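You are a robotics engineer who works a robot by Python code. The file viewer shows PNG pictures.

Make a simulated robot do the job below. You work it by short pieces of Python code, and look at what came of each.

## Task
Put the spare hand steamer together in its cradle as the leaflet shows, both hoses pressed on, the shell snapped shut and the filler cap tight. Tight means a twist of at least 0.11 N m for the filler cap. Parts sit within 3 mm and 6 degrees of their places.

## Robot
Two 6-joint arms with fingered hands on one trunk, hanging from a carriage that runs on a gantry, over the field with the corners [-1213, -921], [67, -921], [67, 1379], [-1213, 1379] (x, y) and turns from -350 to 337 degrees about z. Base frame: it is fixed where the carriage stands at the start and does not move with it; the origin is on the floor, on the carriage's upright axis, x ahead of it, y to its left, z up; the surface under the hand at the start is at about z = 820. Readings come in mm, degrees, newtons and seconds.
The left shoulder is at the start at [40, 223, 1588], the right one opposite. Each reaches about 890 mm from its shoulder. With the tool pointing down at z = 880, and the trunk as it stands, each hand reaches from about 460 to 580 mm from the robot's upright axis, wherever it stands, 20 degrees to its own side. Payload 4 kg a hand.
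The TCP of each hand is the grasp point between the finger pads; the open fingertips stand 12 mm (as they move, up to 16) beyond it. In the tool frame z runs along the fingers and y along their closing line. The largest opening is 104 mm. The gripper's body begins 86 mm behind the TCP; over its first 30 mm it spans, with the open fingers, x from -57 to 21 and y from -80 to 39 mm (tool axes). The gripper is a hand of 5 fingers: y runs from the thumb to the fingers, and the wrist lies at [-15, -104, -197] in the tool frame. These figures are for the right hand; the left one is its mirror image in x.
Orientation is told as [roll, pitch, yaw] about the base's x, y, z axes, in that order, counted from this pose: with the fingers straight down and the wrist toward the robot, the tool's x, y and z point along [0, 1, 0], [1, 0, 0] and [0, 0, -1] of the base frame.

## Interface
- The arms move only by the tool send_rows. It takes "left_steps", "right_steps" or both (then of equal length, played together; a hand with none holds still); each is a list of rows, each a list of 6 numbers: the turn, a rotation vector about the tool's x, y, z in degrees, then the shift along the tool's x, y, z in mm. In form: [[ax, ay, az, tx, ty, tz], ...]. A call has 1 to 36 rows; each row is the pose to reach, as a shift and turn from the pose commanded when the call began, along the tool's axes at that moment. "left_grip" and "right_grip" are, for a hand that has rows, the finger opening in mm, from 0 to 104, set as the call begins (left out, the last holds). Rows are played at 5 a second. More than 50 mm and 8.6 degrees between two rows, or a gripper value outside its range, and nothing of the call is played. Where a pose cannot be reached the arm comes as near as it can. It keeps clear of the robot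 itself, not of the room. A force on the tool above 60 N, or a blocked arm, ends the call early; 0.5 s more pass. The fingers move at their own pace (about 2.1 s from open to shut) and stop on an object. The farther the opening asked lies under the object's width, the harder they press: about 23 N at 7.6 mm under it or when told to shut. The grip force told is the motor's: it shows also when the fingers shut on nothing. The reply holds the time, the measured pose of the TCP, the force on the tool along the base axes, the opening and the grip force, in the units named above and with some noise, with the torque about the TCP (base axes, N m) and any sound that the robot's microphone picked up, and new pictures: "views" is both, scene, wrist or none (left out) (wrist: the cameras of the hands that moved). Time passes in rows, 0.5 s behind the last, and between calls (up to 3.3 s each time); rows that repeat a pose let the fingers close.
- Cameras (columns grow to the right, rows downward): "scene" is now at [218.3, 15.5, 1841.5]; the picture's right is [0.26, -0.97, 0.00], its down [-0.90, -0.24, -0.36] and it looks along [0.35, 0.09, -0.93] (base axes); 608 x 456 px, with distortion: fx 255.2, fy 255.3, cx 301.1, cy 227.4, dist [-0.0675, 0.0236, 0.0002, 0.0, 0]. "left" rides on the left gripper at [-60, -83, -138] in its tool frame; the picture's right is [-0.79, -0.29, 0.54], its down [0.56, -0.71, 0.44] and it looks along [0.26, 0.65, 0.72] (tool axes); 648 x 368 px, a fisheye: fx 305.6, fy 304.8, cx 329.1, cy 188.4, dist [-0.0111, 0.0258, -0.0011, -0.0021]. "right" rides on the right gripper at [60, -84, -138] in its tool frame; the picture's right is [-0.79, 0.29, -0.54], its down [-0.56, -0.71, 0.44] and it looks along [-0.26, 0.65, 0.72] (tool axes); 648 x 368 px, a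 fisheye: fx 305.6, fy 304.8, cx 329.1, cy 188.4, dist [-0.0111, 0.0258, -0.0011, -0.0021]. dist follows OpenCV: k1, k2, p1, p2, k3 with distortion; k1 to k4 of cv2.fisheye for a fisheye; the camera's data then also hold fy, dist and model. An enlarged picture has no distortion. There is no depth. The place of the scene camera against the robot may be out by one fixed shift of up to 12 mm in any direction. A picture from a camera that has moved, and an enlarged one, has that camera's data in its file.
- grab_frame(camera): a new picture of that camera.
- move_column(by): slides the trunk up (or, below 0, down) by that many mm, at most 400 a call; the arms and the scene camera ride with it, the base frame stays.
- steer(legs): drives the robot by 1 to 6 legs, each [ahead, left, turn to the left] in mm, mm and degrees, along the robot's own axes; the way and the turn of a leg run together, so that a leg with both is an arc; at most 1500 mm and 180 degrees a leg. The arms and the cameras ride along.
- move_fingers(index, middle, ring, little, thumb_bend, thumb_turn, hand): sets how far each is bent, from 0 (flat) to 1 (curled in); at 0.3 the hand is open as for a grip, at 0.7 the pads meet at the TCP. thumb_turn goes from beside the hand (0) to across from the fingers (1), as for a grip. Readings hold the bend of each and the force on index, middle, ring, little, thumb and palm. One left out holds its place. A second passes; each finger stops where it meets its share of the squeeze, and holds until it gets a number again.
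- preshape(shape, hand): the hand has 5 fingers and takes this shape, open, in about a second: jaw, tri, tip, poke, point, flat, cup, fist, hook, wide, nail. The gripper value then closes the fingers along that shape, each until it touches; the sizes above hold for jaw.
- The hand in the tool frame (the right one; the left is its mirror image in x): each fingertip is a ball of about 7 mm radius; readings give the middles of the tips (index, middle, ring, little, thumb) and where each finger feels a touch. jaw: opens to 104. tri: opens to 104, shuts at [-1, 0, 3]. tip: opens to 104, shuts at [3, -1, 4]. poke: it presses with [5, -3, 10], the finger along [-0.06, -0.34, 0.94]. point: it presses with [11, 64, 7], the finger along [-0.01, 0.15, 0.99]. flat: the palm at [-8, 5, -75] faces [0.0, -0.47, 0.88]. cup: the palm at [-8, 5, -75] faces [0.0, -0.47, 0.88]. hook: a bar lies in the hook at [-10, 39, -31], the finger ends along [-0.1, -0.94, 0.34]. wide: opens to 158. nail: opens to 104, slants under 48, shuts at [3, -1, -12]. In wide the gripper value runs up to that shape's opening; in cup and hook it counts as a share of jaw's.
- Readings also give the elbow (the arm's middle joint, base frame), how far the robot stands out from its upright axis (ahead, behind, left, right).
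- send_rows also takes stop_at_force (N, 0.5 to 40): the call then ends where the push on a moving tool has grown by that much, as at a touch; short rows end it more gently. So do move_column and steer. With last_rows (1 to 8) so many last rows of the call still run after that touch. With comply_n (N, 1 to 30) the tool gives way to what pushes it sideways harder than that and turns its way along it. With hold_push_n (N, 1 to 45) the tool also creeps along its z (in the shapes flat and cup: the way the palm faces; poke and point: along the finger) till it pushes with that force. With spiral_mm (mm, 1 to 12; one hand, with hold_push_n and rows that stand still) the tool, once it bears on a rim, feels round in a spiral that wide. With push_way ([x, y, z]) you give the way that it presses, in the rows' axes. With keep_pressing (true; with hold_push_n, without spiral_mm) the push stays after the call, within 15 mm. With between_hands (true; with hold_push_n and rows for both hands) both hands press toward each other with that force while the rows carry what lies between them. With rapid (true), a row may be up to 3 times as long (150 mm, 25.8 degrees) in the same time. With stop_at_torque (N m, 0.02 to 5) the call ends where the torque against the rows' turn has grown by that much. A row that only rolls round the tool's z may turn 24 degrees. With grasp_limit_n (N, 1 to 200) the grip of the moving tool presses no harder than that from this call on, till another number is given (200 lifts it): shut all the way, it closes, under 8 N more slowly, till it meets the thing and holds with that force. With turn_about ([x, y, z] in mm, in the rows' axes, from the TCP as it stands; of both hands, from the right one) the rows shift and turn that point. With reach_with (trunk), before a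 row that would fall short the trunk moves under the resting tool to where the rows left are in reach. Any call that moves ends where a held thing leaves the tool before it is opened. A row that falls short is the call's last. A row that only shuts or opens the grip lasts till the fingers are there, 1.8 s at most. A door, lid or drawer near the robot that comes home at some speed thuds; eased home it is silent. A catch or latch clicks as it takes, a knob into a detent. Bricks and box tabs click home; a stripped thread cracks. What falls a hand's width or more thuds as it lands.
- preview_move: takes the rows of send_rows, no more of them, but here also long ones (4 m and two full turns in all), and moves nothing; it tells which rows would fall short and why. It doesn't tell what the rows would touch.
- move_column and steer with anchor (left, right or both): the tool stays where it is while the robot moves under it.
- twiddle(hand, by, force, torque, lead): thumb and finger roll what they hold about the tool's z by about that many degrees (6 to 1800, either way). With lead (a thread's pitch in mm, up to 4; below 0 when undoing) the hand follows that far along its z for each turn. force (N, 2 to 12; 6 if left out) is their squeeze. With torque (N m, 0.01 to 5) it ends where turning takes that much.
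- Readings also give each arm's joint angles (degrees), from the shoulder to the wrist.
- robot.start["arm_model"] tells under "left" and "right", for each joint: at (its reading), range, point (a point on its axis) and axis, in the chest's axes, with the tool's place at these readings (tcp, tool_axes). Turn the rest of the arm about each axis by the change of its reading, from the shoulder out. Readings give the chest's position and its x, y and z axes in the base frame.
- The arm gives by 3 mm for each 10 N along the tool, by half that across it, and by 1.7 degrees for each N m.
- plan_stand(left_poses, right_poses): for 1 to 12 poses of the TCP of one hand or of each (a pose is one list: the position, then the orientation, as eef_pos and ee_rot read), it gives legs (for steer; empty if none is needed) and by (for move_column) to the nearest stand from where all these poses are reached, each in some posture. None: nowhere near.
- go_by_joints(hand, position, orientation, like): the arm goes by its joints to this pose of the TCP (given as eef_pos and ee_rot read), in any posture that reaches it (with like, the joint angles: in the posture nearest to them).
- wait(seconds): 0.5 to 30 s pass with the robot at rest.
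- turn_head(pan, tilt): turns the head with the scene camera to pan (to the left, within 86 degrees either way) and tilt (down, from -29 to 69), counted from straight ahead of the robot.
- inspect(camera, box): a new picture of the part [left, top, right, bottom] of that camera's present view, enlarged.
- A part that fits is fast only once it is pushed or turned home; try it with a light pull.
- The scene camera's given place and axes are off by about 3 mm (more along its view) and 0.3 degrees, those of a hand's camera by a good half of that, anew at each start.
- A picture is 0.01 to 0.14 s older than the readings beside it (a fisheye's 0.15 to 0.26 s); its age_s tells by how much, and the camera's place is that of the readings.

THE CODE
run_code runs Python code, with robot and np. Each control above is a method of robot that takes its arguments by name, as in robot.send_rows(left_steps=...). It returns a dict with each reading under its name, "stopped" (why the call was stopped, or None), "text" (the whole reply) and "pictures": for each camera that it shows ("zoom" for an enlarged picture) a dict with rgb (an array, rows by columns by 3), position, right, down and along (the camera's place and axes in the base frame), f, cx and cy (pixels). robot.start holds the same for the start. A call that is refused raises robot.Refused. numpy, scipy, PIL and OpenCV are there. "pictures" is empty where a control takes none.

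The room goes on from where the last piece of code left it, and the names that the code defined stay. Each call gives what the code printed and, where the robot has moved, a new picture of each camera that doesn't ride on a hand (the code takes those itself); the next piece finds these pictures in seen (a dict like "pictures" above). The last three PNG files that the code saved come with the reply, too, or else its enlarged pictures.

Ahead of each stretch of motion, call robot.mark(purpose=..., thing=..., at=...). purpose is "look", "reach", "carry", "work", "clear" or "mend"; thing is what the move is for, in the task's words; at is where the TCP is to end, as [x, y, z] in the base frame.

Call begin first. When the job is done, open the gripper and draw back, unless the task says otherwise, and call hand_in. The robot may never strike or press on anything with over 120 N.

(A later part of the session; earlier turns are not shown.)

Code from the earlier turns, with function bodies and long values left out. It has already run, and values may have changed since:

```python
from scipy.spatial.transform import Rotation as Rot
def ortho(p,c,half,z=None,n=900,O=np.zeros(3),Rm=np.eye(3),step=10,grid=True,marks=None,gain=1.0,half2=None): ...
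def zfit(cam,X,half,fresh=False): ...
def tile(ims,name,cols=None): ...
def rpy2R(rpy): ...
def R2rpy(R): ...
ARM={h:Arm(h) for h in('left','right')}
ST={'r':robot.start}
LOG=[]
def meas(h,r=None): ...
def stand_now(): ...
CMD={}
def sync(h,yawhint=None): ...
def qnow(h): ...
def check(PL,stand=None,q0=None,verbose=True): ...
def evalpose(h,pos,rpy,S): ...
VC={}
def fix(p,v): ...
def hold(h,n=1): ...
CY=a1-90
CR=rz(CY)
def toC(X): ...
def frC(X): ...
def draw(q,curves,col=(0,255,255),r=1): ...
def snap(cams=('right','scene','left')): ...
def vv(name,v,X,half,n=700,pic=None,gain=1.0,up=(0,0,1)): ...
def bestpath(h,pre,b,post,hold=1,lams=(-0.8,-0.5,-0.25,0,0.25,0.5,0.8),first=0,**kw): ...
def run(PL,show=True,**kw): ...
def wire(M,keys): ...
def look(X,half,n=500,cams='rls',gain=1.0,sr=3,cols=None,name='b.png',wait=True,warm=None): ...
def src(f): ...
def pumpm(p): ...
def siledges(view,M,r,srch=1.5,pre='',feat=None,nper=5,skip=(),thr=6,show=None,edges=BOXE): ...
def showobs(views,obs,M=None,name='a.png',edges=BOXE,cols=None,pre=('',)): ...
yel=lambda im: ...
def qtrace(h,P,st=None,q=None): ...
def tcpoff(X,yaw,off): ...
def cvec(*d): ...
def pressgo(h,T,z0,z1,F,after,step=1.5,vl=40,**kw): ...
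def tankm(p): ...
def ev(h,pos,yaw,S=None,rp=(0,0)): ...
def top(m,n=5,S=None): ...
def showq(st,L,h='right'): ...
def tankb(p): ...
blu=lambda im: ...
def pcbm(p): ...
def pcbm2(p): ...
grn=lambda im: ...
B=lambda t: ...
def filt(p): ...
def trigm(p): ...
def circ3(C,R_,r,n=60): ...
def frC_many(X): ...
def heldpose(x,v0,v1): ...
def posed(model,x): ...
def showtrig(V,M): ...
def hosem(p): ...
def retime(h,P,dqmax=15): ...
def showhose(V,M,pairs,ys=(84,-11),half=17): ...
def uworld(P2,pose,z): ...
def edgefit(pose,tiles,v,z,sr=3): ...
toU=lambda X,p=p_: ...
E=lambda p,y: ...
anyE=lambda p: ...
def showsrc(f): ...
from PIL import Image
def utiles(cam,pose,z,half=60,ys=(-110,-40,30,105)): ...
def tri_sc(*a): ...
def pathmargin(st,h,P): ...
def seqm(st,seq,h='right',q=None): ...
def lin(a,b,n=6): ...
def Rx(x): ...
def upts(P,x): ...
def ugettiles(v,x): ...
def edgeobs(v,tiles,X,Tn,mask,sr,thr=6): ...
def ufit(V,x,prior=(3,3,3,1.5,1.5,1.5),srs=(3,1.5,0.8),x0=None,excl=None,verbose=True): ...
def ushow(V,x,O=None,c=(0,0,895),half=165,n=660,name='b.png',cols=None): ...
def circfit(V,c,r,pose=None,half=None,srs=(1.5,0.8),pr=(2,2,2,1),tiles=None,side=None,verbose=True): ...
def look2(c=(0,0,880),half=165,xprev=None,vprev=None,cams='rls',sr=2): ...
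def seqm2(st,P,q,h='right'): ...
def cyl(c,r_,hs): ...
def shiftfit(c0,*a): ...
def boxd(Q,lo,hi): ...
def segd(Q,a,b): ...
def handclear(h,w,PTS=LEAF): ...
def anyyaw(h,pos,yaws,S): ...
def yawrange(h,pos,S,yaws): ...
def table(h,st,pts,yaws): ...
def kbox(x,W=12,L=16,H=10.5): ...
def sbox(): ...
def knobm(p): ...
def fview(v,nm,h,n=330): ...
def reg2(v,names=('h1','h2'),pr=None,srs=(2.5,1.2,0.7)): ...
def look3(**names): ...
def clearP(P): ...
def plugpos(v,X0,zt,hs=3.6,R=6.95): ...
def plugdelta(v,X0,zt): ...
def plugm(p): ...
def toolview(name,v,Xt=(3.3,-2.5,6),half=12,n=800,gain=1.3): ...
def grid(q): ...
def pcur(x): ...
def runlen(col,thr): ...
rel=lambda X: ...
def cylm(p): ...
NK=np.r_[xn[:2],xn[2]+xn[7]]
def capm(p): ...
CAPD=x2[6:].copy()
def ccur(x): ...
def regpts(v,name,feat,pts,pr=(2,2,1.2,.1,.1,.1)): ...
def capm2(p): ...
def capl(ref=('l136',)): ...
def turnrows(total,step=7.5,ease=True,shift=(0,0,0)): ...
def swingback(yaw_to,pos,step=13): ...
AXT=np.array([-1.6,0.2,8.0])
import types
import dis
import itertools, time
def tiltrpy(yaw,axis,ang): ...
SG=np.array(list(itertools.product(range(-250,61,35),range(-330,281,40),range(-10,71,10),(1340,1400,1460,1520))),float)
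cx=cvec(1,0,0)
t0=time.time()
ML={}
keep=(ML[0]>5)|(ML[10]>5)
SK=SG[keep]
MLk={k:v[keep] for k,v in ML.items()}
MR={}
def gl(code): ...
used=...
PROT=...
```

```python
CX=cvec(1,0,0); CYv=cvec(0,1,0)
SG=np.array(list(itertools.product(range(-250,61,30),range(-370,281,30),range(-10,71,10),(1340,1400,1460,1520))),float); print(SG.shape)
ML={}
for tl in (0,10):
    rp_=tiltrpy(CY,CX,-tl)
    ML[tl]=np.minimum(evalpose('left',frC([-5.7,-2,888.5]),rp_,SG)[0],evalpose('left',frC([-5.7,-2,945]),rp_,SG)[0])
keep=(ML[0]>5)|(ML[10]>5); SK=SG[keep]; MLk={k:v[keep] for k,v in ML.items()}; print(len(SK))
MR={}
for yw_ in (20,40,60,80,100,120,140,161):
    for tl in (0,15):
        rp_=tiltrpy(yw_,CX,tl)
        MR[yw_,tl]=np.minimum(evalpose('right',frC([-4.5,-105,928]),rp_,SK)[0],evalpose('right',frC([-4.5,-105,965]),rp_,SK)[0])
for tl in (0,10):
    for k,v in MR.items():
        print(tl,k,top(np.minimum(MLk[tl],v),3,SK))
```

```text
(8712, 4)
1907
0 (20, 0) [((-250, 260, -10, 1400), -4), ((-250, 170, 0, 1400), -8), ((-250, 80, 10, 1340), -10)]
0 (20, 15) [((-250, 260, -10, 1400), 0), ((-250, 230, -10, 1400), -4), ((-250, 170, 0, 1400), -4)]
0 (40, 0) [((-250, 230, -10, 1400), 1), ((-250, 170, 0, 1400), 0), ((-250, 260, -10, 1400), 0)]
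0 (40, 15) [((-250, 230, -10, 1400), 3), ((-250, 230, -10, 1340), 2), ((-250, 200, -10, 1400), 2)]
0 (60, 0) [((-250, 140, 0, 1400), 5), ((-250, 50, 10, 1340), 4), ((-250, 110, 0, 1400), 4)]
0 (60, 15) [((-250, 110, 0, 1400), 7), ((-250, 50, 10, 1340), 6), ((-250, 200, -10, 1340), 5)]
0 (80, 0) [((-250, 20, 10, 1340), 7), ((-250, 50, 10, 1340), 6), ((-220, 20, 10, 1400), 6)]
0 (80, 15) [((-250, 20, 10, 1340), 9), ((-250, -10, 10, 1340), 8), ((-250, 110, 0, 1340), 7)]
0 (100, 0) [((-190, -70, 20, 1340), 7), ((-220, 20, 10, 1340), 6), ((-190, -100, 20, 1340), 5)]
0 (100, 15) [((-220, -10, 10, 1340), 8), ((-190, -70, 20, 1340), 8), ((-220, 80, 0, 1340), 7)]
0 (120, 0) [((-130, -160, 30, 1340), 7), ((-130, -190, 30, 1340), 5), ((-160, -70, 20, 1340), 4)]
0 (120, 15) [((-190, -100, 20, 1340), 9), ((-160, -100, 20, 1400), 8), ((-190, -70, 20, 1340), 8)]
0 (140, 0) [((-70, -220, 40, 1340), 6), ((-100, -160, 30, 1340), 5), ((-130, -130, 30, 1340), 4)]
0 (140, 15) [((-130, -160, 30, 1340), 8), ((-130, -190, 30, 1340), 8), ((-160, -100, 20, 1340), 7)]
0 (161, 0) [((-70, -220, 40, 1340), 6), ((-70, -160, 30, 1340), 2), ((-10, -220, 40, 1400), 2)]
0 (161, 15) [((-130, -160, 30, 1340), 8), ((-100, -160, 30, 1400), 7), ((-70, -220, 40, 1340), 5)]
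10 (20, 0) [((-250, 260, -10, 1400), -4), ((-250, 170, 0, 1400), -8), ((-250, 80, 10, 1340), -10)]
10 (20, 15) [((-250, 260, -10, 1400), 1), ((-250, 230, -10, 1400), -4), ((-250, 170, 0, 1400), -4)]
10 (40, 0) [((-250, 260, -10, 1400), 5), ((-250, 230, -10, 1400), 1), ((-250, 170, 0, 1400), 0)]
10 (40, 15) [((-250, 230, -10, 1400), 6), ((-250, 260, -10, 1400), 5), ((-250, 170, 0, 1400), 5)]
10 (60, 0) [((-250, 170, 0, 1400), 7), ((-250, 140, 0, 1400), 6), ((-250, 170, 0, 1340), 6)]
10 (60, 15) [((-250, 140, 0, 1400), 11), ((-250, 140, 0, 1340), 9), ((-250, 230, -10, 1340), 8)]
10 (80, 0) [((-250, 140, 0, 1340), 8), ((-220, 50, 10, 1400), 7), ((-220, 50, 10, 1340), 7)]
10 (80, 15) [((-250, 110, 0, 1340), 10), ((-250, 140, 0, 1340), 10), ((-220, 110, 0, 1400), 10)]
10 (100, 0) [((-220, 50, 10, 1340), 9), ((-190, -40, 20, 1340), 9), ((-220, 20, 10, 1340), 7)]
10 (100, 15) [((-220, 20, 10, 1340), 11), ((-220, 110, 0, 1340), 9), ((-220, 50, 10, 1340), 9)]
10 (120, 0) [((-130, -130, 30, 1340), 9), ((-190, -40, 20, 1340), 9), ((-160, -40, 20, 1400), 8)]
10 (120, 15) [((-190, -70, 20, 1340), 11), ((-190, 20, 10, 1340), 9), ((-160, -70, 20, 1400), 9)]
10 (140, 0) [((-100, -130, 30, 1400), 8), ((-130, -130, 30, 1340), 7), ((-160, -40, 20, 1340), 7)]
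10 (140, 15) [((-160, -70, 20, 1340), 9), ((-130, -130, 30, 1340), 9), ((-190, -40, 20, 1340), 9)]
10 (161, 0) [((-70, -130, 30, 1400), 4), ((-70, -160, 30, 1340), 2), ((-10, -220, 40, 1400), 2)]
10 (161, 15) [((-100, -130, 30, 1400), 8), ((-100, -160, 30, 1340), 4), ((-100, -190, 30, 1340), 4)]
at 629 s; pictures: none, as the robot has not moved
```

```python
for r in LOG:
    if r.get('time_s',0)>545:
        p=np.array(r['right_eef_pos']); Rr=rpy2R(r['right_ee_rot'])
        print(r['time_s'],p,r['right_ee_rot'],'axis',(p+Rr@AXT).round(1)[:2],'F',r['right_contact_force'],r.get('right_mean force',''),'T',r['right_torque'],'o',r['right_opening'],r['right_grasp_force'],(r.get('stopped') or '')[:50], [l[:90] for l in r['text'].split('\n') if l.split(':')[0] not in r])
```

```text
546.5 [ 304.2 -133.4  839.3] [-0.2, -0.1, 98.0] axis [ 305.8 -133. ] F [-0.1, -0.2, -0.6]  T [0.01, 0.0, 0.0] o 42.5 0.0  []
547.8 [ 304.4 -133.7  839.6] [-0.2, -0.1, 98.0] axis [ 306.  -133.3] F [-0.5, -0.2, 0.6] [-0.09, 0.16, 0.14] T [-0.03, 0.03, -0.01] o 24.6 15.1  []
548.3 [ 304.4 -133.5  839.5] [-0.2, -0.1, 98.0] axis [ 306.  -133.1] F [-0.2, -1.8, 0.1] [0.08, -0.27, -0.08] T [-0.02, 0.03, -0.01] o 23.9 14.5  []
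551.6 [406.5 121.5 939.2] [-0.4, -2.7, 151.8] axis [406.8 123.2] F [0.1, 0.3, 0.0]  T [0.0, 0.01, 0.04] o 23.0 15.2  []
552.1 [406.5 121.1 939.1] [-0.4, -2.6, 151.7] axis [406.8 122.8] F [0.5, 0.4, -0.2] [0.17, -0.09, 0.02] T [0.01, -0.01, 0.0] o 23.0 14.9  []
553.7 [406.2 124.4 931.1] [-0.9, -1.4, 151.8] axis [406.7 126.1] F [1.0, -0.5, 0.2]  T [0.02, 0.0, -0.02] o 23.0 14.5  []
554.2 [406.1 124.3 931.1] [-0.9, -1.4, 151.8] axis [406.6 126. ] F [0.1, -0.1, -0.2] [0.02, 0.23, -0.1] T [0.02, 0.0, 0.0] o 23.0 14.8  []
555.6 [406.4 122.5 927.6] [-0.9, -1.4, 151.8] axis [406.9 124.2] F [-0.6, 0.0, 0.8]  T [0.02, 0.03, 0.03] o 23.0 14.7 stopped in row 4 (right hand): the force on the to []
556.1 [406.3 123.  927.8] [-0.9, -1.4, 151.8] axis [406.8 124.7] F [-0.6, -0.4, 0.7] [-0.17, 0.02, 0.71] T [0.05, 0.0, 0.01] o 23.0 15.2  []
557.7 [407.4 123.  926.1] [-1.1, -1.7, 151.8] axis [407.8 124.8] F [0.1, -0.9, 3.0] [-0.94, -0.52, 3.94] T [0.02, 0.03, 0.0] o 23.1 14.9  []
560.3 [405.5 127.  925.9] [-1.2, -1.7, 76.9] axis [407.3 127. ] F [-1.2, -0.1, 2.5]  T [0.05, 0.01, 0.0] o 23.2 15.0  []
560.8 [405.7 127.1 926. ] [-1.3, -1.7, 76.9] axis [407.5 127.1] F [-1.8, 0.4, 2.5] [-2.25, -0.11, 3.1] T [0.01, 0.04, 0.05] o 23.2 15.1  []
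566.3 [409.4 124.7 923.9] [-1.3, -1.8, -103.0] axis [407.6 124.7] F [1.3, -0.3, 2.4]  T [0.06, -0.01, 0.0] o 23.3 15.1  []
566.8 [409.4 124.9 923.8] [-1.2, -1.6, -102.9] axis [407.6 124.9] F [1.5, -0.3, 2.4] [0.72, 0.34, 1.98] T [0.0, -0.02, 0.04] o 23.8 15.0  []
568.5 [408.2 124.9 923.4] [-1.3, -1.7, -102.9] axis [406.4 124.9] F [-0.6, -1.0, 0.7] [0.37, -0.07, 0.89] T [0.04, 0.0, -0.01] o 46.9 0.0  []
573.1 [408.2 124.4 923.3] [-0.5, -0.1, 149.9] axis [408.9 126. ] F [-0.2, 0.0, -0.3]  T [-0.02, 0.02, -0.02] o 46.8 0.1  []
573.6 [408.3 124.3 923.4] [-0.2, -0.1, 149.8] axis [408.9 125.8] F [0.3, -0.5, 0.3] [0.28, -0.17, -0.23] T [-0.05, 0.0, -0.02] o 46.8 0.1  []
574.2 [406.1 123.  923.4] [-0.2, -0.1, 149.6] axis [406.7 124.5] F [-0.8, 0.4, 0.2]  T [0.0, 0.05, -0.01] o 30.3 1.9  []
574.9 [406.1 123.1 923.2] [-0.2, -0.1, 149.6] axis [406.7 124.6] F [-0.2, -0.2, 0.3] [-0.36, 0.59, 0.01] T [-0.02, -0.01, -0.02] o 28.5 8.0  []
582.5 [407.6 124.6 921.1] [0.0, 0.0, -100.1] axis [406.  124.7] F [-0.9, 2.6, 1.2]  T [0.06, 0.0, 0.02] o 24.9 8.7  []
583.0 [407.6 124.5 921.2] [0.0, 0.1, -100.0] axis [406.  124.6] F [-1.3, 1.6, 1.4] [-1.01, 1.52, 1.47] T [0.02, 0.0, 0.01] o 24.9 9.6  []
584.5 [408.8 123.8 919.6] [0.0, 0.0, -100.0] axis [407.2 123.9] F [-0.5, -0.1, -0.3] [-0.67, 0.6, 0.78] T [0.0, 0.03, -0.02] o 46.2 0.1  []
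589.5 [407.6 123.9 921.1] [0.1, -0.4, 152.1] axis [408.1 125.4] F [0.0, 0.1, 0.0]  T [-0.02, 0.01, -0.02] o 46.3 0.1  []
590.0 [407.3 123.7 921. ] [0.1, -0.4, 152.1] axis [407.8 125.2] F [0.6, 0.0, 0.0] [0.25, -0.01, 0.33] T [-0.01, -0.01, 0.01] o 46.3 0.0  []
591.3 [406.3 123.4 920.6] [0.1, -0.4, 152.1] axis [406.8 124.9] F [1.2, 0.0, -0.3] [-0.03, 0.04, 0.32] T [0.02, 0.01, 0.03] o 28.0 9.2  []
598.3 [408.7 127.9 918.2] [0.3, 0.1, -65.2] axis [407.4 127.1] F [-0.6, 0.2, -0.2]  T [-0.06, 0.02, 0.05] o 24.4 9.0 stopped in row 32 (right hand): the torque grew by []
598.8 [408.6 127.9 918.1] [0.3, 0.1, -65.2] axis [407.3 127.1] F [-1.5, 1.4, 1.0] [-0.93, 0.85, 0.29] T [0.01, -0.01, 0.04] o 24.4 8.6  []
599.4 [408.6 127.9 918.1] [0.3, 0.1, -65.1] axis [407.3 127.1] F [-1.5, 0.9, 1.1] [-1.44, 0.93, 0.83] T [-0.05, 0.05, 0.12] o 22.4 17.2  []
602.9 [408.3 127.2 918.1] [0.2, -0.2, -82.9] axis [406.8 126.8] F [0.0, -0.2, 0.4]  T [0.01, 0.0, 0.22] o 22.2 17.2 stopped in row 10 (right hand): the torque grew by []
603.4 [408.2 127.2 918.1] [0.2, -0.1, -82.9] axis [406.7 126.8] F [0.5, 0.2, 0.4] [-0.05, 0.49, 0.32] T [0.0, 0.04, 0.29] o 22.2 16.7  []
604.0 [408.3 127.5 918.2] [0.3, -0.2, -80.0] axis [406.8 127. ] F [-0.8, 0.3, 1.2]  T [0.03, -0.01, 0.0] o 25.8 0.1  []
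606.5 [452.8 274.4 938.5] [0.1, -0.3, -60.4] axis [451.5 273.4] F [0.0, 0.3, 0.3]  T [-0.05, -0.02, -0.03] o 42.8 0.1  []
607.3 [452.4 274.3 923.7] [0.2, -0.2, -60.6] axis [451.1 273.3] F [0.1, 0.1, -0.4]  T [0.02, -0.02, 0.0] o 29.1 0.1  []
608.0 [452.3 274.4 923.7] [0.2, -0.1, -60.6] axis [451.  273.4] F [0.1, 0.5, -0.5] [0.14, 0.26, -0.07] T [0.0, 0.05, 0.0] o 10.0 0.1  []
611.7 [452.2 275.6 930.8] [0.2, -0.1, -60.6] axis [450.9 274.6] F [-1.1, 0.7, -0.4]  T [0.02, 0.0, -0.03] o 0.0 11.9  []
612.2 [452.3 275.7 930.9] [0.2, -0.1, -60.6] axis [451.  274.7] F [-0.1, 0.8, 0.1] [-0.08, 0.23, -0.23] T [-0.01, -0.03, 0.0] o 0.0 12.2  []
613.7 [465.  315.5 930.3] [0.1, 0.1, -39.8] axis [464.1 314.2] F [0.5, -0.5, -0.2]  T [0.03, -0.02, -0.03] o 33.9 0.0  []
614.2 [465.  315.6 930.3] [0.1, 0.1, -39.8] axis [464.1 314.3] F [0.9, -0.6, 0.1] [0.01, -0.01, -0.01] T [0.01, -0.02, -0.04] o 33.9 0.1  []
616.7 [465.4 315.4 915.2] [0.1, 0.1, -39.8] axis [464.5 314.1] F [-0.4, 0.4, -0.3]  T [-0.01, 0.01, -0.04] o 35.1 0.2  []
618.2 [465.3 315.2 914.8] [0.1, 0.0, -39.8] axis [464.4 313.9] F [2.0, 0.2, 0.0] [0.4, 0.04, 0.45] T [-0.01, -0.02, 0.0] o 15.3 9.0  []
619.4 [464.  315.3 919.4] [0.1, 0.1, -39.8] axis [463.1 314. ] F [-0.4, 0.3, -1.2]  T [0.0, 0.0, -0.03] o 14.4 8.0  []
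619.9 [464.2 315.6 919.4] [0.1, 0.1, -39.8] axis [463.3 314.3] F [-0.8, 0.2, 0.2] [0.34, -0.16, 0.22] T [0.0, 0.02, 0.01] o 13.8 8.4  []
622.0 [465.9 315.7 914.2] [0.1, 0.0, -39.8] axis [465.  314.4] F [0.4, -0.5, 2.0]  T [-0.02, -0.06, 0.0] o 13.5 12.8 stopped in row 8 (right hand): the force on the to []
622.5 [465.9 315.7 914.4] [0.1, 0.0, -39.8] axis [465.  314.4] F [-0.5, -0.3, 3.0] [0.11, 0.26, 2.33] T [-0.04, -0.04, 0.04] o 13.0 11.7  []
624.0 [465.1 315.4 915. ] [0.1, 0.1, -39.8] axis [464.2 314.1] F [1.0, 0.3, 0.5]  T [0.0, -0.03, -0.02] o 27.6 0.0  []
624.8 [463.2 314.1 928.1] [0.1, 0.1, -39.8] axis [462.3 312.8] F [0.4, -0.1, 0.4]  T [0.0, -0.01, 0.01] o 27.2 0.0  []
626.3 [463.2 314.  928. ] [0.1, 0.1, -39.8] axis [462.3 312.7] F [0.0, -0.1, 0.4] [-0.24, 0.05, 0.15] T [0.01, 0.05, 0.01] o 0.0 11.7  []
628.8 [464.8 315.5 938.1] [0.1, 0.1, -39.8] axis [463.9 314.2] F [0.4, -0.2, 0.7]  T [-0.01, -0.01, 0.01] o 0.0 11.9  []
629.3 [464.8 315.6 938.1] [0.1, 0.1, -39.8] axis [463.9 314.3] F [0.5, 1.4, 0.7] [0.01, 0.05, 0.05] T [0.02, -0.01, -0.01] o 0.0 12.3  []
at 629 s; pictures: none, as the robot has not moved
```

```python
k=snap(); ims=[]
for c in 'ls':
    v=c+str(k); pv=[w for w in VC if w[0]==c and w!=v and np.abs(VC[w]).max()>0]; VC[v]=VC[pv[-1]].copy(); reg2(v,['p1','p2'],srs=(1.2,0.7))
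    q=vv(v+'v',v,frC(NK+[0,0,2]),26,n=640,gain=1.2); ims.append(draw(q,[c_[::2] for c_ in cyl([NK[0],NK[1],900.4],16,[0,21])]))
tile(ims,'b.png'); print(NK,CAPD)
```

```text
snap 152
l152 [-1.38  1.6   0.46 -0.    0.08 -0.02] ['p1 16/16']
s152 [-0.31 -0.34  0.26  0.01  0.02 -0.11] ['p1 18/18', 'p2 13/14']
[  -4.78 -105.41  909.04] [16.11 18.69 20.65 15.7 ]
at 629 s; pictures: b.png
```

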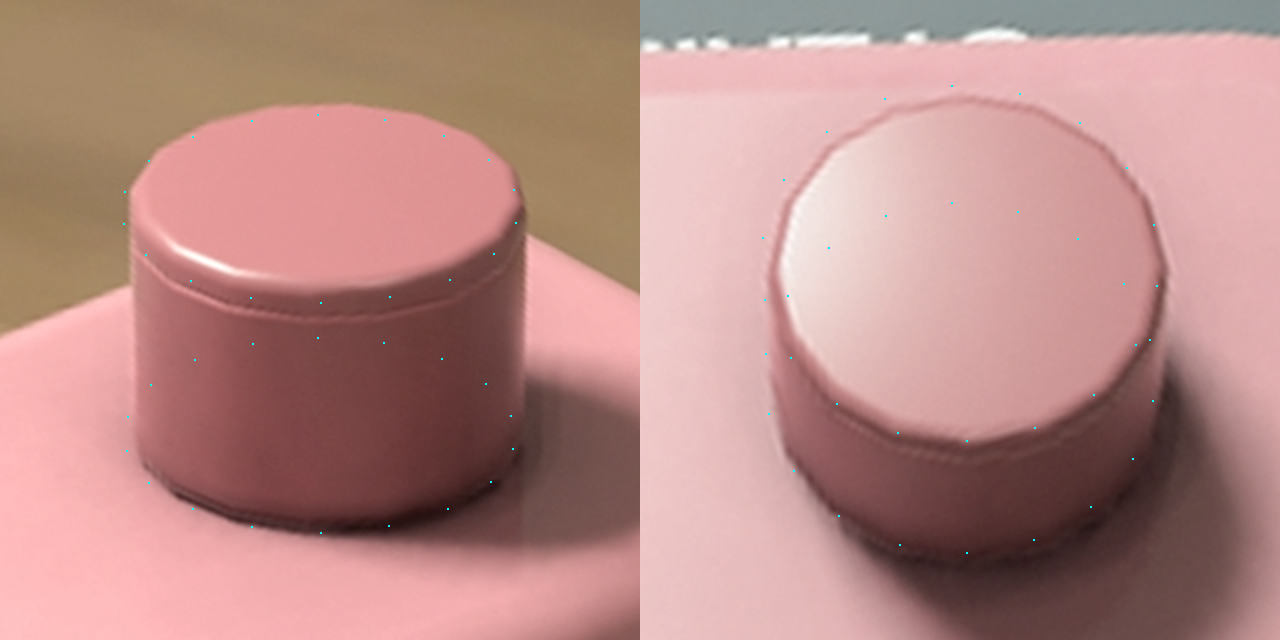

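```python
def handpts(h,w):
    P=[]
    for lo,hi in [((-58,-25,-129),(24,42,-35)),((-57,-80,-116),(21,39,-86)),((-12,-45,-86),(20,42,12))]:
        g=[np.linspace(lo[i],hi[i],6) for i in range(3)]; P.append(np.array(list(itertools.product(*g))))
    u=np.random.RandomState(0).randn(120,3); u/=np.linalg.norm(u,axis=1)[:,None]
    for c,r_ in [((-15,-40,-120),42),((-15,-72,-158),42),((-15,-104,-197),42),((-15,-104,-240),75),((60,-84,-138),24)]: P.append(np.array(c)+r_*u)
    P=np.concatenate(P)
    if h=='left': P=P*[-1,1,1]
    return P@rpy2R(w[3:]).T+w[:3]
def hh(wl,wr): return min(handclear('right',wr,handpts('left',wl)),handclear('left',wl,handpts('right',wr)))
SG=np.array(list(itertools.product(range(-350,-129,20),range(-120,301,20),range(-15,26,5),(1260,1310,1360,1410))),float); print(SG.shape)
rl=tiltrpy(CY,CX,-5); WL=np.r_[frC([-5.7,-2,888.5]),rl]
ml=np.minimum(evalpose('left',WL[:3],rl,SG)[0],evalpose('left',WL[:3]+[0,0,56],rl,SG)[0]); SK=SG[ml>8]; ml=ml[ml>8]; print(len(SK))
for yw_ in (50,65,80,100):
    for tl in (10,20):
        rp_=tiltrpy(yw_,CX,tl); WR=np.r_[frC([-4.5,-105,928]),rp_]
        mr=np.minimum(evalpose('right',WR[:3],rp_,SK)[0],evalpose('right',WR[:3]+[0,0,25],rp_,SK)[0])
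        print(yw_,tl,'clear %.0f'%hh(WL,WR),top(np.minimum(ml,mr),4,SK))
z=zfit('scene',np.array([390,40,821.]),200); im=ortho(fix(z,'s152'),[390,40,820.5],150,n=750,step=20); 
(im if isinstance(im,Image.Image) else Image.fromarray(im['rgb'] if isinstance(im,dict) else im)).save('a.png')
```

```text
(9504, 4)
2818
50 10 clear 34 [((-310, 200, -5, 1260), 9), ((-310, 140, 0, 1260), 9), ((-290, 200, -5, 1310), 9), ((-290, 240, -10, 1260), 8)]
50 20 clear 35 [((-310, 180, -5, 1260), 11), ((-290, 180, -5, 1310), 10), ((-290, 220, -10, 1310), 10), ((-270, 180, -5, 1360), 10)]
65 10 clear 37 [((-310, 140, 0, 1260), 10), ((-290, 180, -5, 1260), 9), ((-290, 140, 0, 1310), 9), ((-290, 80, 5, 1260), 9)]
65 20 clear 37 [((-310, 120, 0, 1260), 12), ((-290, 120, 0, 1310), 11), ((-270, 120, 0, 1360), 11), ((-290, 120, 0, 1260), 11)]
80 10 clear 37 [((-290, 80, 5, 1260), 10), ((-290, 60, 5, 1260), 10), ((-270, 20, 10, 1260), 10), ((-250, 80, 5, 1360), 10)]
80 20 clear 38 [((-290, 60, 5, 1260), 12), ((-250, 60, 5, 1360), 12), ((-270, 60, 5, 1310), 12), ((-230, 60, 5, 1410), 11)]
100 10 clear 29 [((-230, 20, 10, 1360), 11), ((-250, -40, 15, 1260), 11), ((-250, 20, 10, 1310), 10), ((-250, 20, 10, 1260), 10)]
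100 20 clear 38 [((-270, 0, 10, 1260), 13), ((-250, 0, 10, 1310), 12), ((-230, 0, 10, 1360), 12), ((-210, -40, 15, 1360), 12)]
at 629 s; pictures: a.png
```

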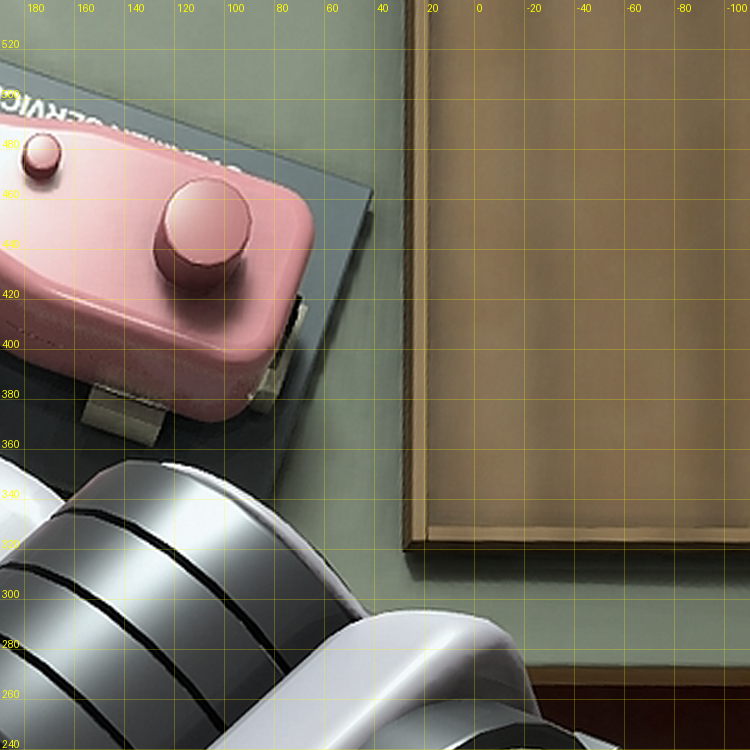

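```python
table('right',stand_now(),[('tray',(385,-40,842)),('hov',(385,-40,900)),('neck',(407,125,945))],[100,125,150])
T=np.array([408.2,125.6,920.5,0,0,-100.])
PL=bestpath('right',[],T+[0,0,24,0,0,0],[T+[0,0,12,0,0,0],T],hold=0,vl=34,blend=14); print(PL['right'][:,:3].round(0)[-9:], clearP(PL['right']))
```

```text
[-186.9  177.9   40.  1509.4] yaws [100, 125, 150]
tray  18/2 -68 |-99/2 -83 |-99/2 -93
hov   45/2 -65 | 29/4 -85 | 17/4 -97
neck  43/4 -71 | 24/4 -90 | 11/4-103
lam 0 right rows 11 margins [ 88.  17.  13. 120.  11.  35.] err 0.0 maxdq 5 qend [  23.    7.   50.  -19. -101.  137.] elbow [ 137.  107. 1207.] wrist [ 412.  231. 1118.]
[[451. 270. 940.]
 [445. 248. 940.]
 [438. 225. 941.]
 [431. 203. 942.]
 [425. 180. 943.]
 [418. 158. 943.]
 [411. 136. 944.]
 [408. 126. 931.]
 [408. 126. 920.]] 234
at 629 s; pictures: none, as the robot has not moved
```

```python
robot.mark(purpose='mend',thing='filler cap',at=[float(x) for x in T[:3]])
PL=bestpath('right',[],T+[0,0,24,0,0,0],[T+[0,0,12,0,0,0],T],hold=0,vl=26,blend=10); print(PL['right'][:,:3].round(0)[-5:])
r=run(PL,right_grip=46)
k=snap(); ims=[]
for c in 'ls':
    v=c+str(k); VC[v]=VC[c+'152'].copy(); ims.append(vv(v+'v',v,frC(NK+[0,0,6]),42,n=560,gain=1.2))
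v='r%d'%k; ims.append(vv(v+'v',v,frC(NK+[0,0,6]),42,n=560,gain=1.2)); tile(ims,'b.png')
```

```text
lam 0 right rows 11 margins [ 88.  17.  13. 120.  10.  35.] err 0.0 maxdq 5 qend [  23.    7.   50.  -19. -101.  137.] elbow [ 137.  107. 1207.] wrist [ 412.  231. 1118.]
[[423. 177. 943.]
 [417. 154. 944.]
 [410. 131. 944.]
 [408. 126. 929.]
 [408. 126. 920.]]
t 632.0 stopped:  | base [-185.9, 180.0, 40.0] z 1509.4
  right [409.1, 125.1, 918.0] [-0.2, 0.1, -99.8] F [0.6, -0.7, -0.1] open 45.4 grip 0.1 m-c [ 0.9 -0.5 -2.5]
snap 153
at 632 s; pictures: scene, b.png
```

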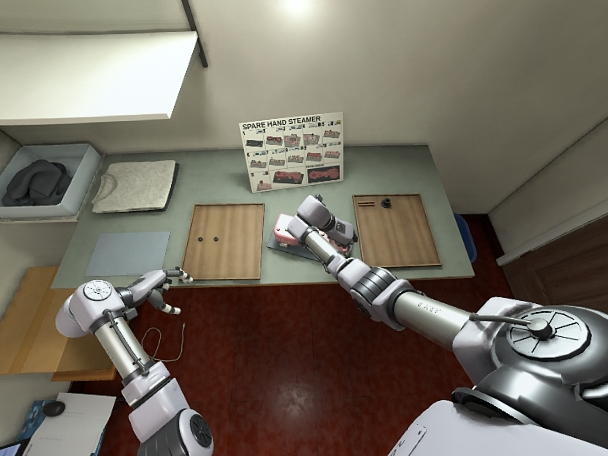

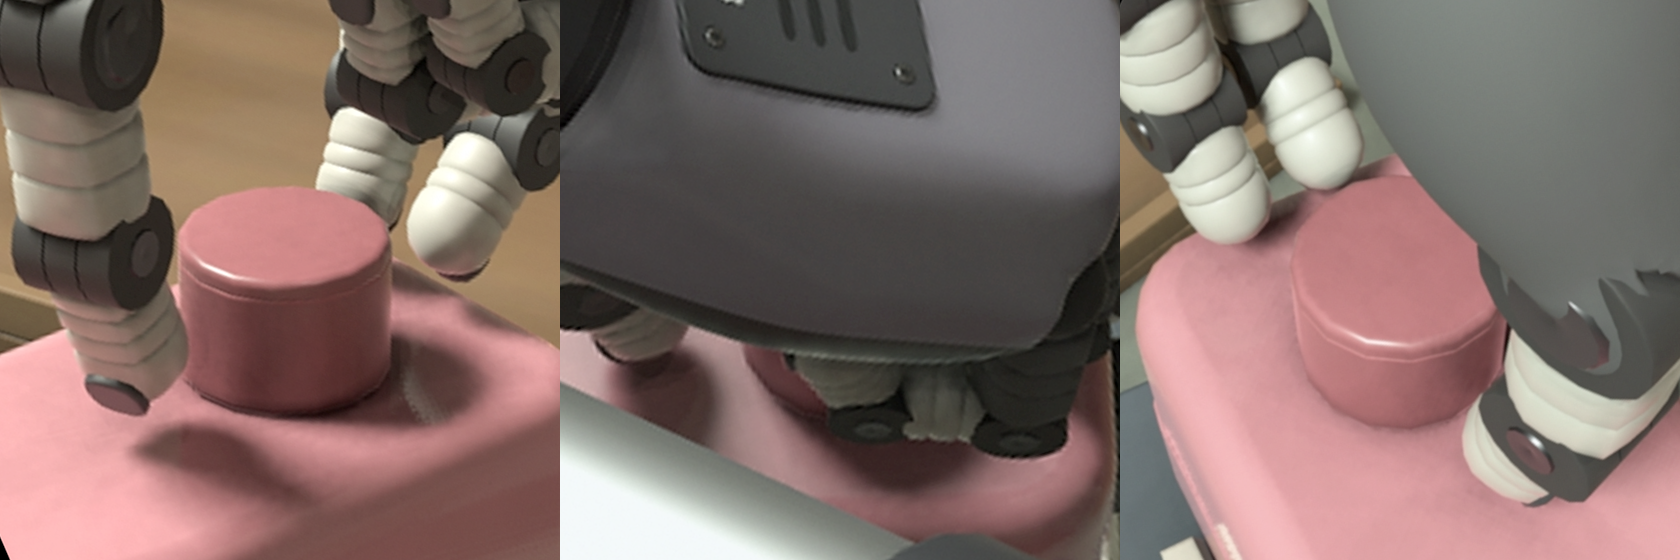

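```python
r=run(hold('right',1),right_grip=0,grasp_limit_n=20); print(r['right_finger forces'],r['right_fingertips'],r['right_torque'])
```

```text
t 633.5 stopped:  | base [-185.8, 179.9, 40.0] z 1509.4
  right [408.9, 124.7, 918.1] [-0.4, -0.1, -99.8] F [-1.2, -0.4, 0.2] open 25.1 grip 14.8 m-c [ 0.7 -0.9 -2.4]
  + right_mean force [-0.1, -0.17, 0.14]
  + right_touch [[5.7, 12.2, 4.8], [-7.2, 13.8, 3.7], None, None, [-0.1, -17.0, 2.6]]
[2.7, 3.6, 0.1, 0.0, 6.5, 0.0] [[7.0, 18.3, 3.8], [-9.6, 17.7, 3.4], [-26.2, -6.9, -55.9], [-41.5, -9.6, -63.2], [-0.2, -21.6, 3.3]] [0.0, 0.02, -0.02]
at 633 s; pictures: scene
```

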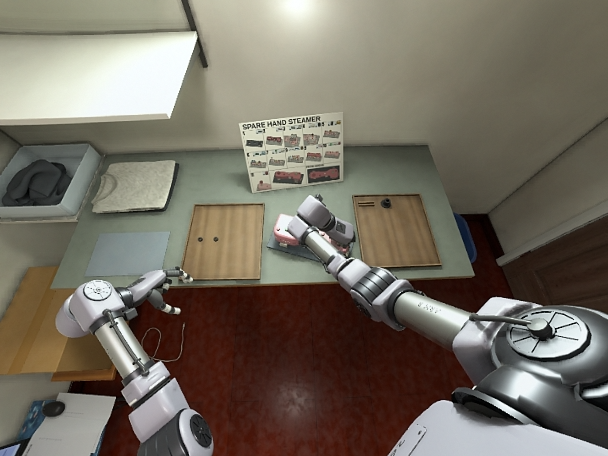

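```python
for r in LOG:
    if (r.get('time_s',0)>385 and r.get('time_s',0)<432) or 596<r.get('time_s',0)<604:
        print(r['time_s'],toC(r['right_eef_pos']).round(1),r['right_ee_rot'],'F',r['right_contact_force'],r.get('right_mean force',''),'o',r['right_opening'],r['right_grasp_force'],r['right_finger forces'])
```

```text
386.5 [ 12.6  49.4 897.9] [0.0, 0.1, 47.4] F [-0.1, -0.1, -0.4] [0.3, 0.01, 0.24] o 21.6 0.1 [0.0, 0.0, 0.0, 0.0, 0.0, 0.0]
388.1 [ 10.2  49.8 993. ] [-0.1, 0.0, 47.4] F [0.3, 0.1, -0.5]  o 21.8 0.0 [0.1, 0.0, 0.0, 0.1, 0.1, 0.1]
388.6 [ 10.2  49.8 992.6] [0.0, 0.1, 47.4] F [0.9, 0.5, 0.7] [0.27, -0.01, 0.04] o 21.8 0.0 [0.1, 0.0, 0.1, 0.1, 0.0, 0.1]
391.1 [-60.6 481.  993.4] [-0.1, 0.1, 58.5] F [0.5, 0.5, -1.1]  o 21.8 0.0 [0.0, 0.1, 0.0, 0.1, 0.1, 0.1]
392.0 [-60.6 481.4 993.2] [-0.1, 0.1, 58.5] F [1.1, 1.1, -0.2]  o 95.5 0.0 [0.0, 0.1, 0.1, 0.1, 0.0, 0.0]
394.8 [  9.9 379.7 889.2] [0.3, 0.1, -0.9] F [0.4, 1.0, -1.0]  o 76.3 0.1 [0.1, 0.0, 0.1, 0.1, 0.0, 0.1]
395.3 [  9.7 379.6 889.1] [0.2, 0.1, -0.8] F [-0.2, 0.3, 0.4] [-0.36, -0.17, -0.19] o 76.3 0.1 [0.1, 0.0, 0.0, 0.1, 0.1, 0.1]
397.9 [  9.2 378.6 844.2] [0.3, 0.1, -0.8] F [-0.1, 0.5, 1.1]  o 73.0 0.1 [0.0, 0.0, 0.0, 0.1, 0.0, 0.1]
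399.4 [  9.4 378.4 844. ] [0.2, 0.1, -0.8] F [0.3, -0.7, -0.4] [-0.18, 0.18, -0.06] o 44.4 23.7 [11.3, 11.7, 0.0, 0.0, 23.0, 0.1]
399.9 [  9.4 378.4 844. ] [0.2, 0.1, -0.8] F [0.0, 0.6, -0.2] [0.34, 0.37, -0.24] o 43.6 22.8 [11.4, 11.7, 0.0, 0.0, 23.1, 0.0]
405.8 [ -9.1  -2.5 940. ] [-0.2, 0.1, 161.1] F [-0.4, -0.6, -0.8]  o 43.6 23.1 [11.4, 11.6, 0.1, 0.1, 23.0, 0.0]
406.3 [ -8.9  -2.7 940. ] [-0.1, 0.1, 161.0] F [-0.3, 0.4, -1.6] [-0.23, 0.36, -0.8] o 43.6 22.7 [11.4, 11.6, 0.0, 0.1, 23.0, 0.0]
407.9 [ -8.9  -2.7 940.1] [-0.1, 0.1, 161.0] F [0.1, -1.0, -1.6]  o 43.6 23.3 [11.3, 11.6, 0.1, 0.0, 23.0, 0.1]
410.1 [ -6.1  -1.5 912.5] [-0.5, -0.3, 161.0] F [-0.3, 0.3, -0.7]  o 43.6 23.0 [11.4, 11.5, 0.1, 0.1, 23.0, 0.0]
410.6 [ -5.6  -1.6 912. ] [-0.5, -0.2, 161.0] F [-0.8, 0.2, -0.9] [-0.02, 0.08, -0.5] o 43.6 23.0 [11.5, 11.5, 0.0, 0.0, 22.9, 0.1]
412.3 [ -6.8  -3.4 896.6] [-1.0, -0.6, 161.1] F [0.0, 0.7, -1.6]  o 43.6 23.3 [12.0, 11.2, 0.0, 0.0, 23.4, 0.0]
412.8 [ -7.   -3.5 896.7] [-1.0, -0.6, 161.2] F [0.2, -1.0, 0.5] [0.0, 0.34, -0.63] o 43.6 22.8 [12.1, 11.3, 0.1, 0.0, 23.4, 0.1]
415.2 [ -7.   -2.  889.4] [-1.1, -0.1, 161.1] F [0.0, -1.2, 0.5]  o 43.2 22.8 [11.9, 11.6, 0.1, 0.1, 23.5, 0.0]
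415.8 [ -7.   -2.  889.4] [-1.1, -0.1, 161.1] F [0.0, 0.0, 1.2] [-0.44, -0.38, 0.81] o 43.2 23.0 [12.0, 11.7, 0.0, 0.0, 23.5, 0.0]
418.4 [ -6.3  -1.8 890.2] [-1.0, -0.1, 161.0] F [1.2, -0.2, -4.3]  o 43.3 23.3 [11.2, 11.6, 0.1, 0.0, 23.6, 0.0]
418.9 [ -6.3  -1.7 890.3] [-1.0, -0.1, 161.0] F [0.8, -0.5, -5.0] [1.08, -0.53, -4.66] o 43.2 23.2 [11.1, 11.4, 0.0, 0.0, 24.0, 0.0]
419.3 [ -7.4  -3.7 889.7] [-1.0, -0.2, 161.0] F [1.2, -1.4, -3.8]  o 43.2 23.5 [11.1, 11.3, 0.1, 0.0, 24.2, 0.1]
420.9 [ -7.3  -3.3 889.9] [-1.1, -0.1, 161.1] F [-0.2, 0.0, -1.2] [0.24, -0.15, -1.32] o 67.9 0.0 [0.1, 0.1, 0.0, 0.0, 0.1, 0.0]
425.1 [132.1 147.1 863.4] [0.3, -0.4, 65.2] F [0.1, 0.0, 0.0]  o 67.8 0.1 [0.1, 0.0, 0.0, 0.0, 0.0, 0.0]
425.6 [132.4 146.9 863.7] [0.2, -0.3, 65.2] F [0.6, -0.7, -0.7] [0.2, 0.28, -0.13] o 67.8 0.1 [0.1, 0.0, 0.1, 0.0, 0.1, 0.1]
428.7 [133.4 146.7 832.7] [0.3, -0.3, 65.2] F [0.1, 0.0, 0.2]  o 34.0 0.1 [0.0, 0.0, 0.0, 0.0, 0.6, 0.0]
430.0 [133.6 146.8 833. ] [0.3, -0.3, 65.2] F [0.1, -0.2, 0.2] [-0.01, -0.19, 0.12] o 16.7 7.0 [4.7, 4.3, 0.1, 0.0, 8.5, 0.0]
430.5 [133.7 146.8 833.1] [0.2, -0.3, 65.2] F [0.2, -0.6, 0.1] [0.1, -0.03, -0.41] o 17.2 7.3 [3.6, 2.3, 0.0, 0.0, 5.5, 0.0]
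598.3 [  -1.6 -101.9  918.2] [0.3, 0.1, -65.2] F [-0.6, 0.2, -0.2]  o 24.4 9.0 [3.5, 3.4, 0.1, 0.1, 6.4, 0.0]
598.8 [  -1.7 -101.9  918.1] [0.3, 0.1, -65.2] F [-1.5, 1.4, 1.0] [-0.93, 0.85, 0.29] o 24.4 8.6 [3.4, 3.4, 0.0, 0.0, 6.5, 0.0]
599.4 [  -1.7 -101.9  918.1] [0.3, 0.1, -65.1] F [-1.5, 0.9, 1.1] [-1.44, 0.93, 0.83] o 22.4 17.2 [7.3, 8.3, 0.1, 0.0, 14.9, 0.1]
602.9 [  -1.7 -102.7  918.1] [0.2, -0.2, -82.9] F [0.0, -0.2, 0.4]  o 22.2 17.2 [8.8, 9.3, 0.0, 0.0, 15.7, 0.0]
603.4 [  -1.8 -102.7  918.1] [0.2, -0.1, -82.9] F [0.5, 0.2, 0.4] [-0.05, 0.49, 0.32] o 22.2 16.7 [8.7, 9.6, 0.0, 0.0, 15.6, 0.0]
at 633 s; pictures: none, as the robot has not moved
```

```python
sync('right'); robot.mark(purpose='mend',thing='filler cap',at=[float(x) for x in CMD['right'][:3]])
P=np.r_[[CMD['right']]*2,turnrows(40,step=6)]; check({'right':P})
r=run({'right':P},hold_push_n=11); print(r['right_torque'],r['right_finger forces'],(meas('right')[0]+meas('right')[1]@AXT).round(1))
```

```text
right rows 10 margins [ 75.  23.  29. 132.  15.  35.] err 0.0 maxdq 5 qend [  9.   5.  68. -32. -85. 104.] elbow [  73.   65. 1176.] wrist [ 344.  210. 1115.]
t 635.8 stopped:  | base [-185.8, 180.0, 40.0] z 1509.3
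  right [409.8, 126.5, 916.9] [0.0, -0.5, -60.3] F [-1.1, 0.2, 9.0] open 21.5 grip 20.1 m-c [0. 0. 0.]
  + right_touch [[5.6, 11.9, 4.2], [-8.1, 13.9, 4.2], None, None, [-0.7, -16.9, 3.5]]
[0.02, 0.03, -0.02] [9.8, 11.8, 0.1, 0.0, 20.6, 0.0] [408.5 125.5 908.9]
at 636 s; pictures: scene
```

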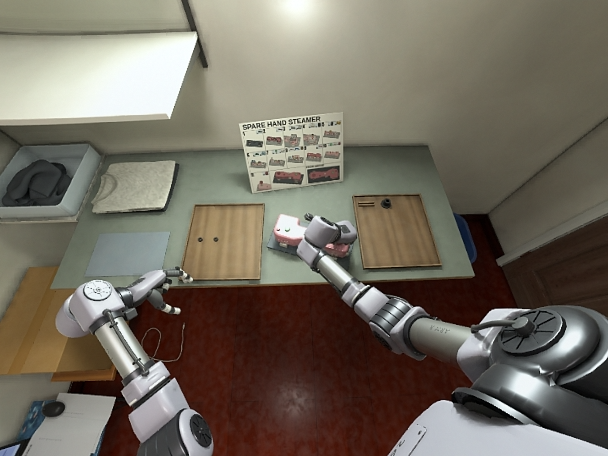

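```python
P=turnrows(215,step=7.5,shift=(-1.0,-0.5,0)); check({'right':P})
r=run({'right':P},hold_push_n=3,grasp_limit_n=11); print(r['right_torque'],r['right_finger forces'],(meas('right')[0]+meas('right')[1]@AXT).round(1))
k=snap(); ims=[]
for c in 'ls':
    v=c+str(k); VC[v]=VC[c+'152'].copy(); q=vv(v+'v',v,frC(NK+[0,0,6]),30,n=560,gain=1.2); ims.append(draw(q,[c_[::2] for c_ in cyl([-5,-106.2,900.4],16,[0,21])]))
v='r%d'%k; ims.append(vv(v+'v',v,frC(NK+[0,0,6]),36,n=560,gain=1.2)); tile(ims,'b.png')
```

```text
right rows 30 margins [56. 23. 15. 94. 16. 36.] err 0.0 maxdq 11 qend [  33.   23.   35.   46.  -99. -136.] elbow [ 227.   58. 1262.] wrist [ 509.   92. 1113.]
t 642.1 stopped:  | base [-185.9, 179.9, 40.0] z 1509.3
  right [405.8, 123.6, 919.5] [-0.3, -0.7, 154.9] F [-1.5, 1.7, 1.9] open 22.1 grip 11.3 m-c [0. 0. 0.]
  + right_touch [[6.0, 12.4, 4.5], [-6.7, 13.2, 4.3], None, None, [1.0, -16.5, 2.5]]
[0.07, -0.02, 0.02] [5.5, 7.8, 0.0, 0.1, 9.7, 0.1] [406.2 125.2 911.5]
snap 154
at 642 s; pictures: scene, b.png
```

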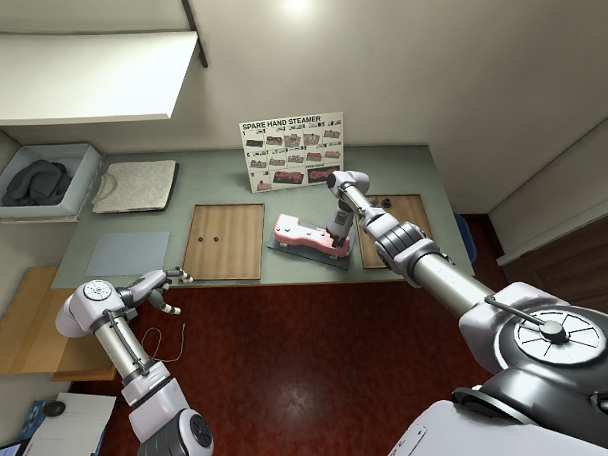

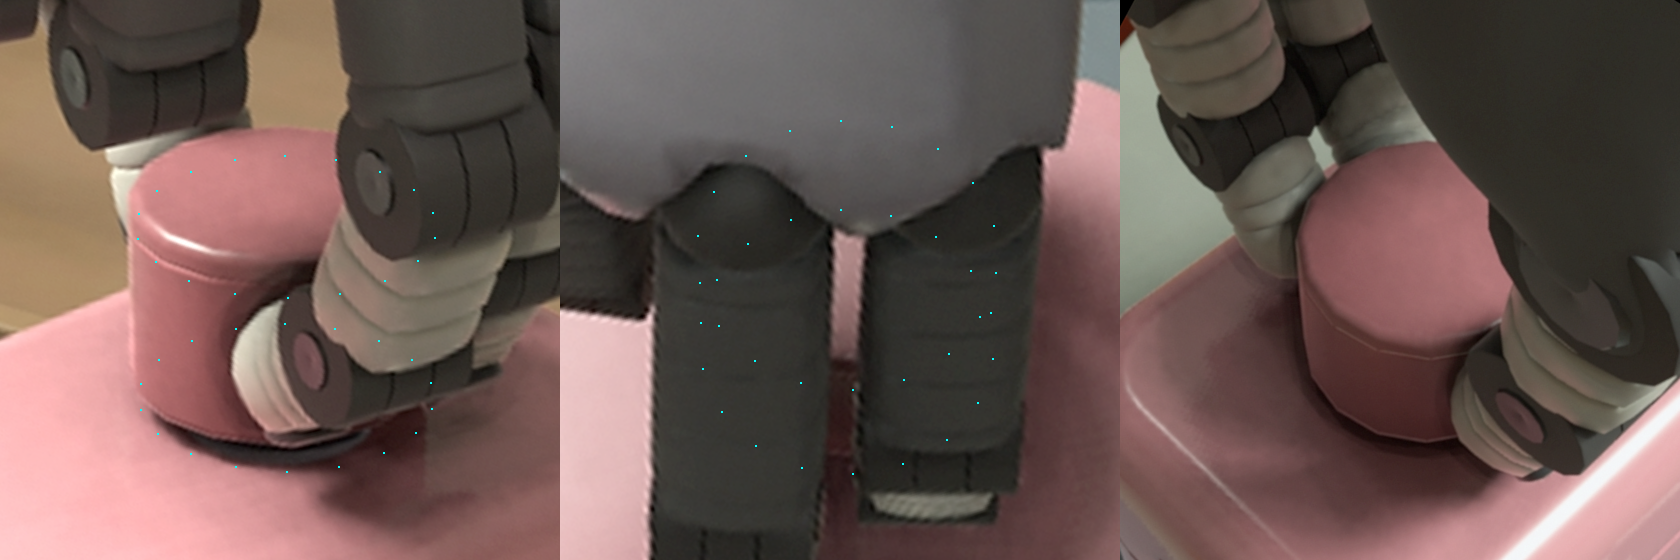

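```python
def swing(yaw_to,pos,step=14):
    """open, roll round to yaw_to, end at pos"""
    T=CMD['right'].copy(); d=yaw_to-T[5]; sg=np.sign(d)
    mid=np.r_[0.5*(T[:3]+pos),0,0,T[5]+sg*4]
    n=int(np.ceil((abs(d)-8)/step))+1; w=np.ones(n); w[0]=w[-1]=0.6; f=np.cumsum(w)/w.sum()
    return np.r_[[mid],[mid+[0,0,0,0,0,(d-8*sg)*u] for u in f],[np.r_[pos,0,0,yaw_to]]]
run(hold('right',1),right_grip=46,show=False)
P=swing(-100,np.array([408.6,124.8,921.5])); check({'right':P})
r=run({'right':P}); 
```

```text
right rows 21 margins [56. 23. 22. 95. 14. 35.] err 0.0 maxdq 20 qend [  23.    7.   51.  -19. -101.  137.] elbow [ 137.  106. 1207.] wrist [ 412.  230. 1119.]
t 648.3 stopped:  | base [-185.8, 180.0, 40.0] z 1509.4
  right [407.7, 123.7, 922.3] [0.1, -0.1, -99.9] F [-0.1, 0.0, -0.6] open 45.8 grip 0.1 m-c [-0.9 -1.1  0.8]
at 648 s; pictures: scene
```

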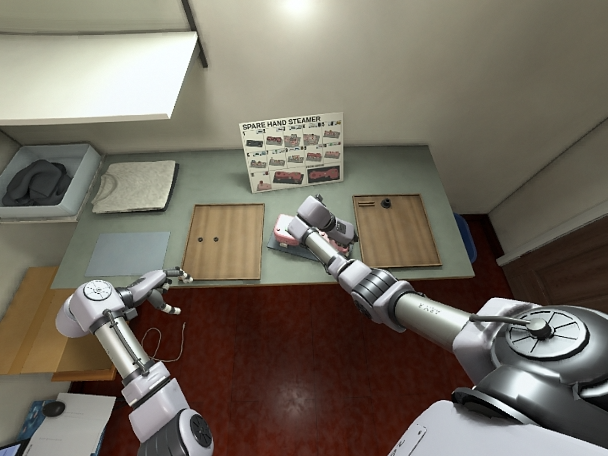

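```python
T=CMD['right']+[0.7,0.7,0,0,0,0]
r=run({'right':T[None]},right_grip=0,grasp_limit_n=10); 
P=turnrows(255,step=7.5,shift=(-0.3,0.2,0)); check({'right':P})
r=run({'right':P},hold_push_n=2.5); print(r['right_torque'],r['right_finger forces'],(meas('right')[0]+meas('right')[1]@AXT).round(1))
def capview(half=30):
    k=snap(); ims=[]
    for c in 'l':
        v=c+str(k); VC[v]=VC[c+'152'].copy(); q=vv(v+'v',v,frC(NK+[0,0,6]),half,n=600,gain=1.2); ims.append(draw(q,[c_[::2] for c_ in cyl([-5,-106.2,900.4],16,[0,21])]))
    v='r%d'%k; ims.append(vv(v+'v',v,frC(NK+[0,0,6]),36,n=600,gain=1.2)); tile(ims,'b.png')
capview()
```

```text
t 650.0 stopped:  | base [-185.8, 179.9, 40.0] z 1509.3
  right [408.5, 125.3, 920.4] [0.0, -0.1, -99.5] F [-0.5, 0.2, 0.1] open 22.4 grip 10.0 m-c [-0.8 -0.2 -1.1]
  + right_touch [[3.3, 12.9, 3.4], [-8.8, 13.6, 4.1], None, None, [-1.1, -14.8, 3.2]]
right rows 35 margins [56. 23. 20. 95. 14. 37.] err 0.0 maxdq 11 qend [  31.   23.   40.   47. -101. -135.] elbow [ 221.   51. 1255.] wrist [ 508.   94. 1119.]
t 657.5 stopped:  | base [-185.9, 179.9, 40.0] z 1509.3
  right [406.3, 122.4, 923.6] [0.2, -0.1, 155.3] F [-1.6, 0.0, 1.7] open 20.7 grip 9.7 m-c [0. 0. 0.]
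  + right_touch [[3.9, 13.0, 3.9], [-9.2, 13.9, 3.6], None, None, [-0.6, -15.0, 2.3]]
[-0.01, -0.02, 0.01] [5.4, 6.2, 0.0, 0.0, 10.2, 0.0] [406.8 123.9 915.6]
snap 155
at 658 s; pictures: scene, b.png
```

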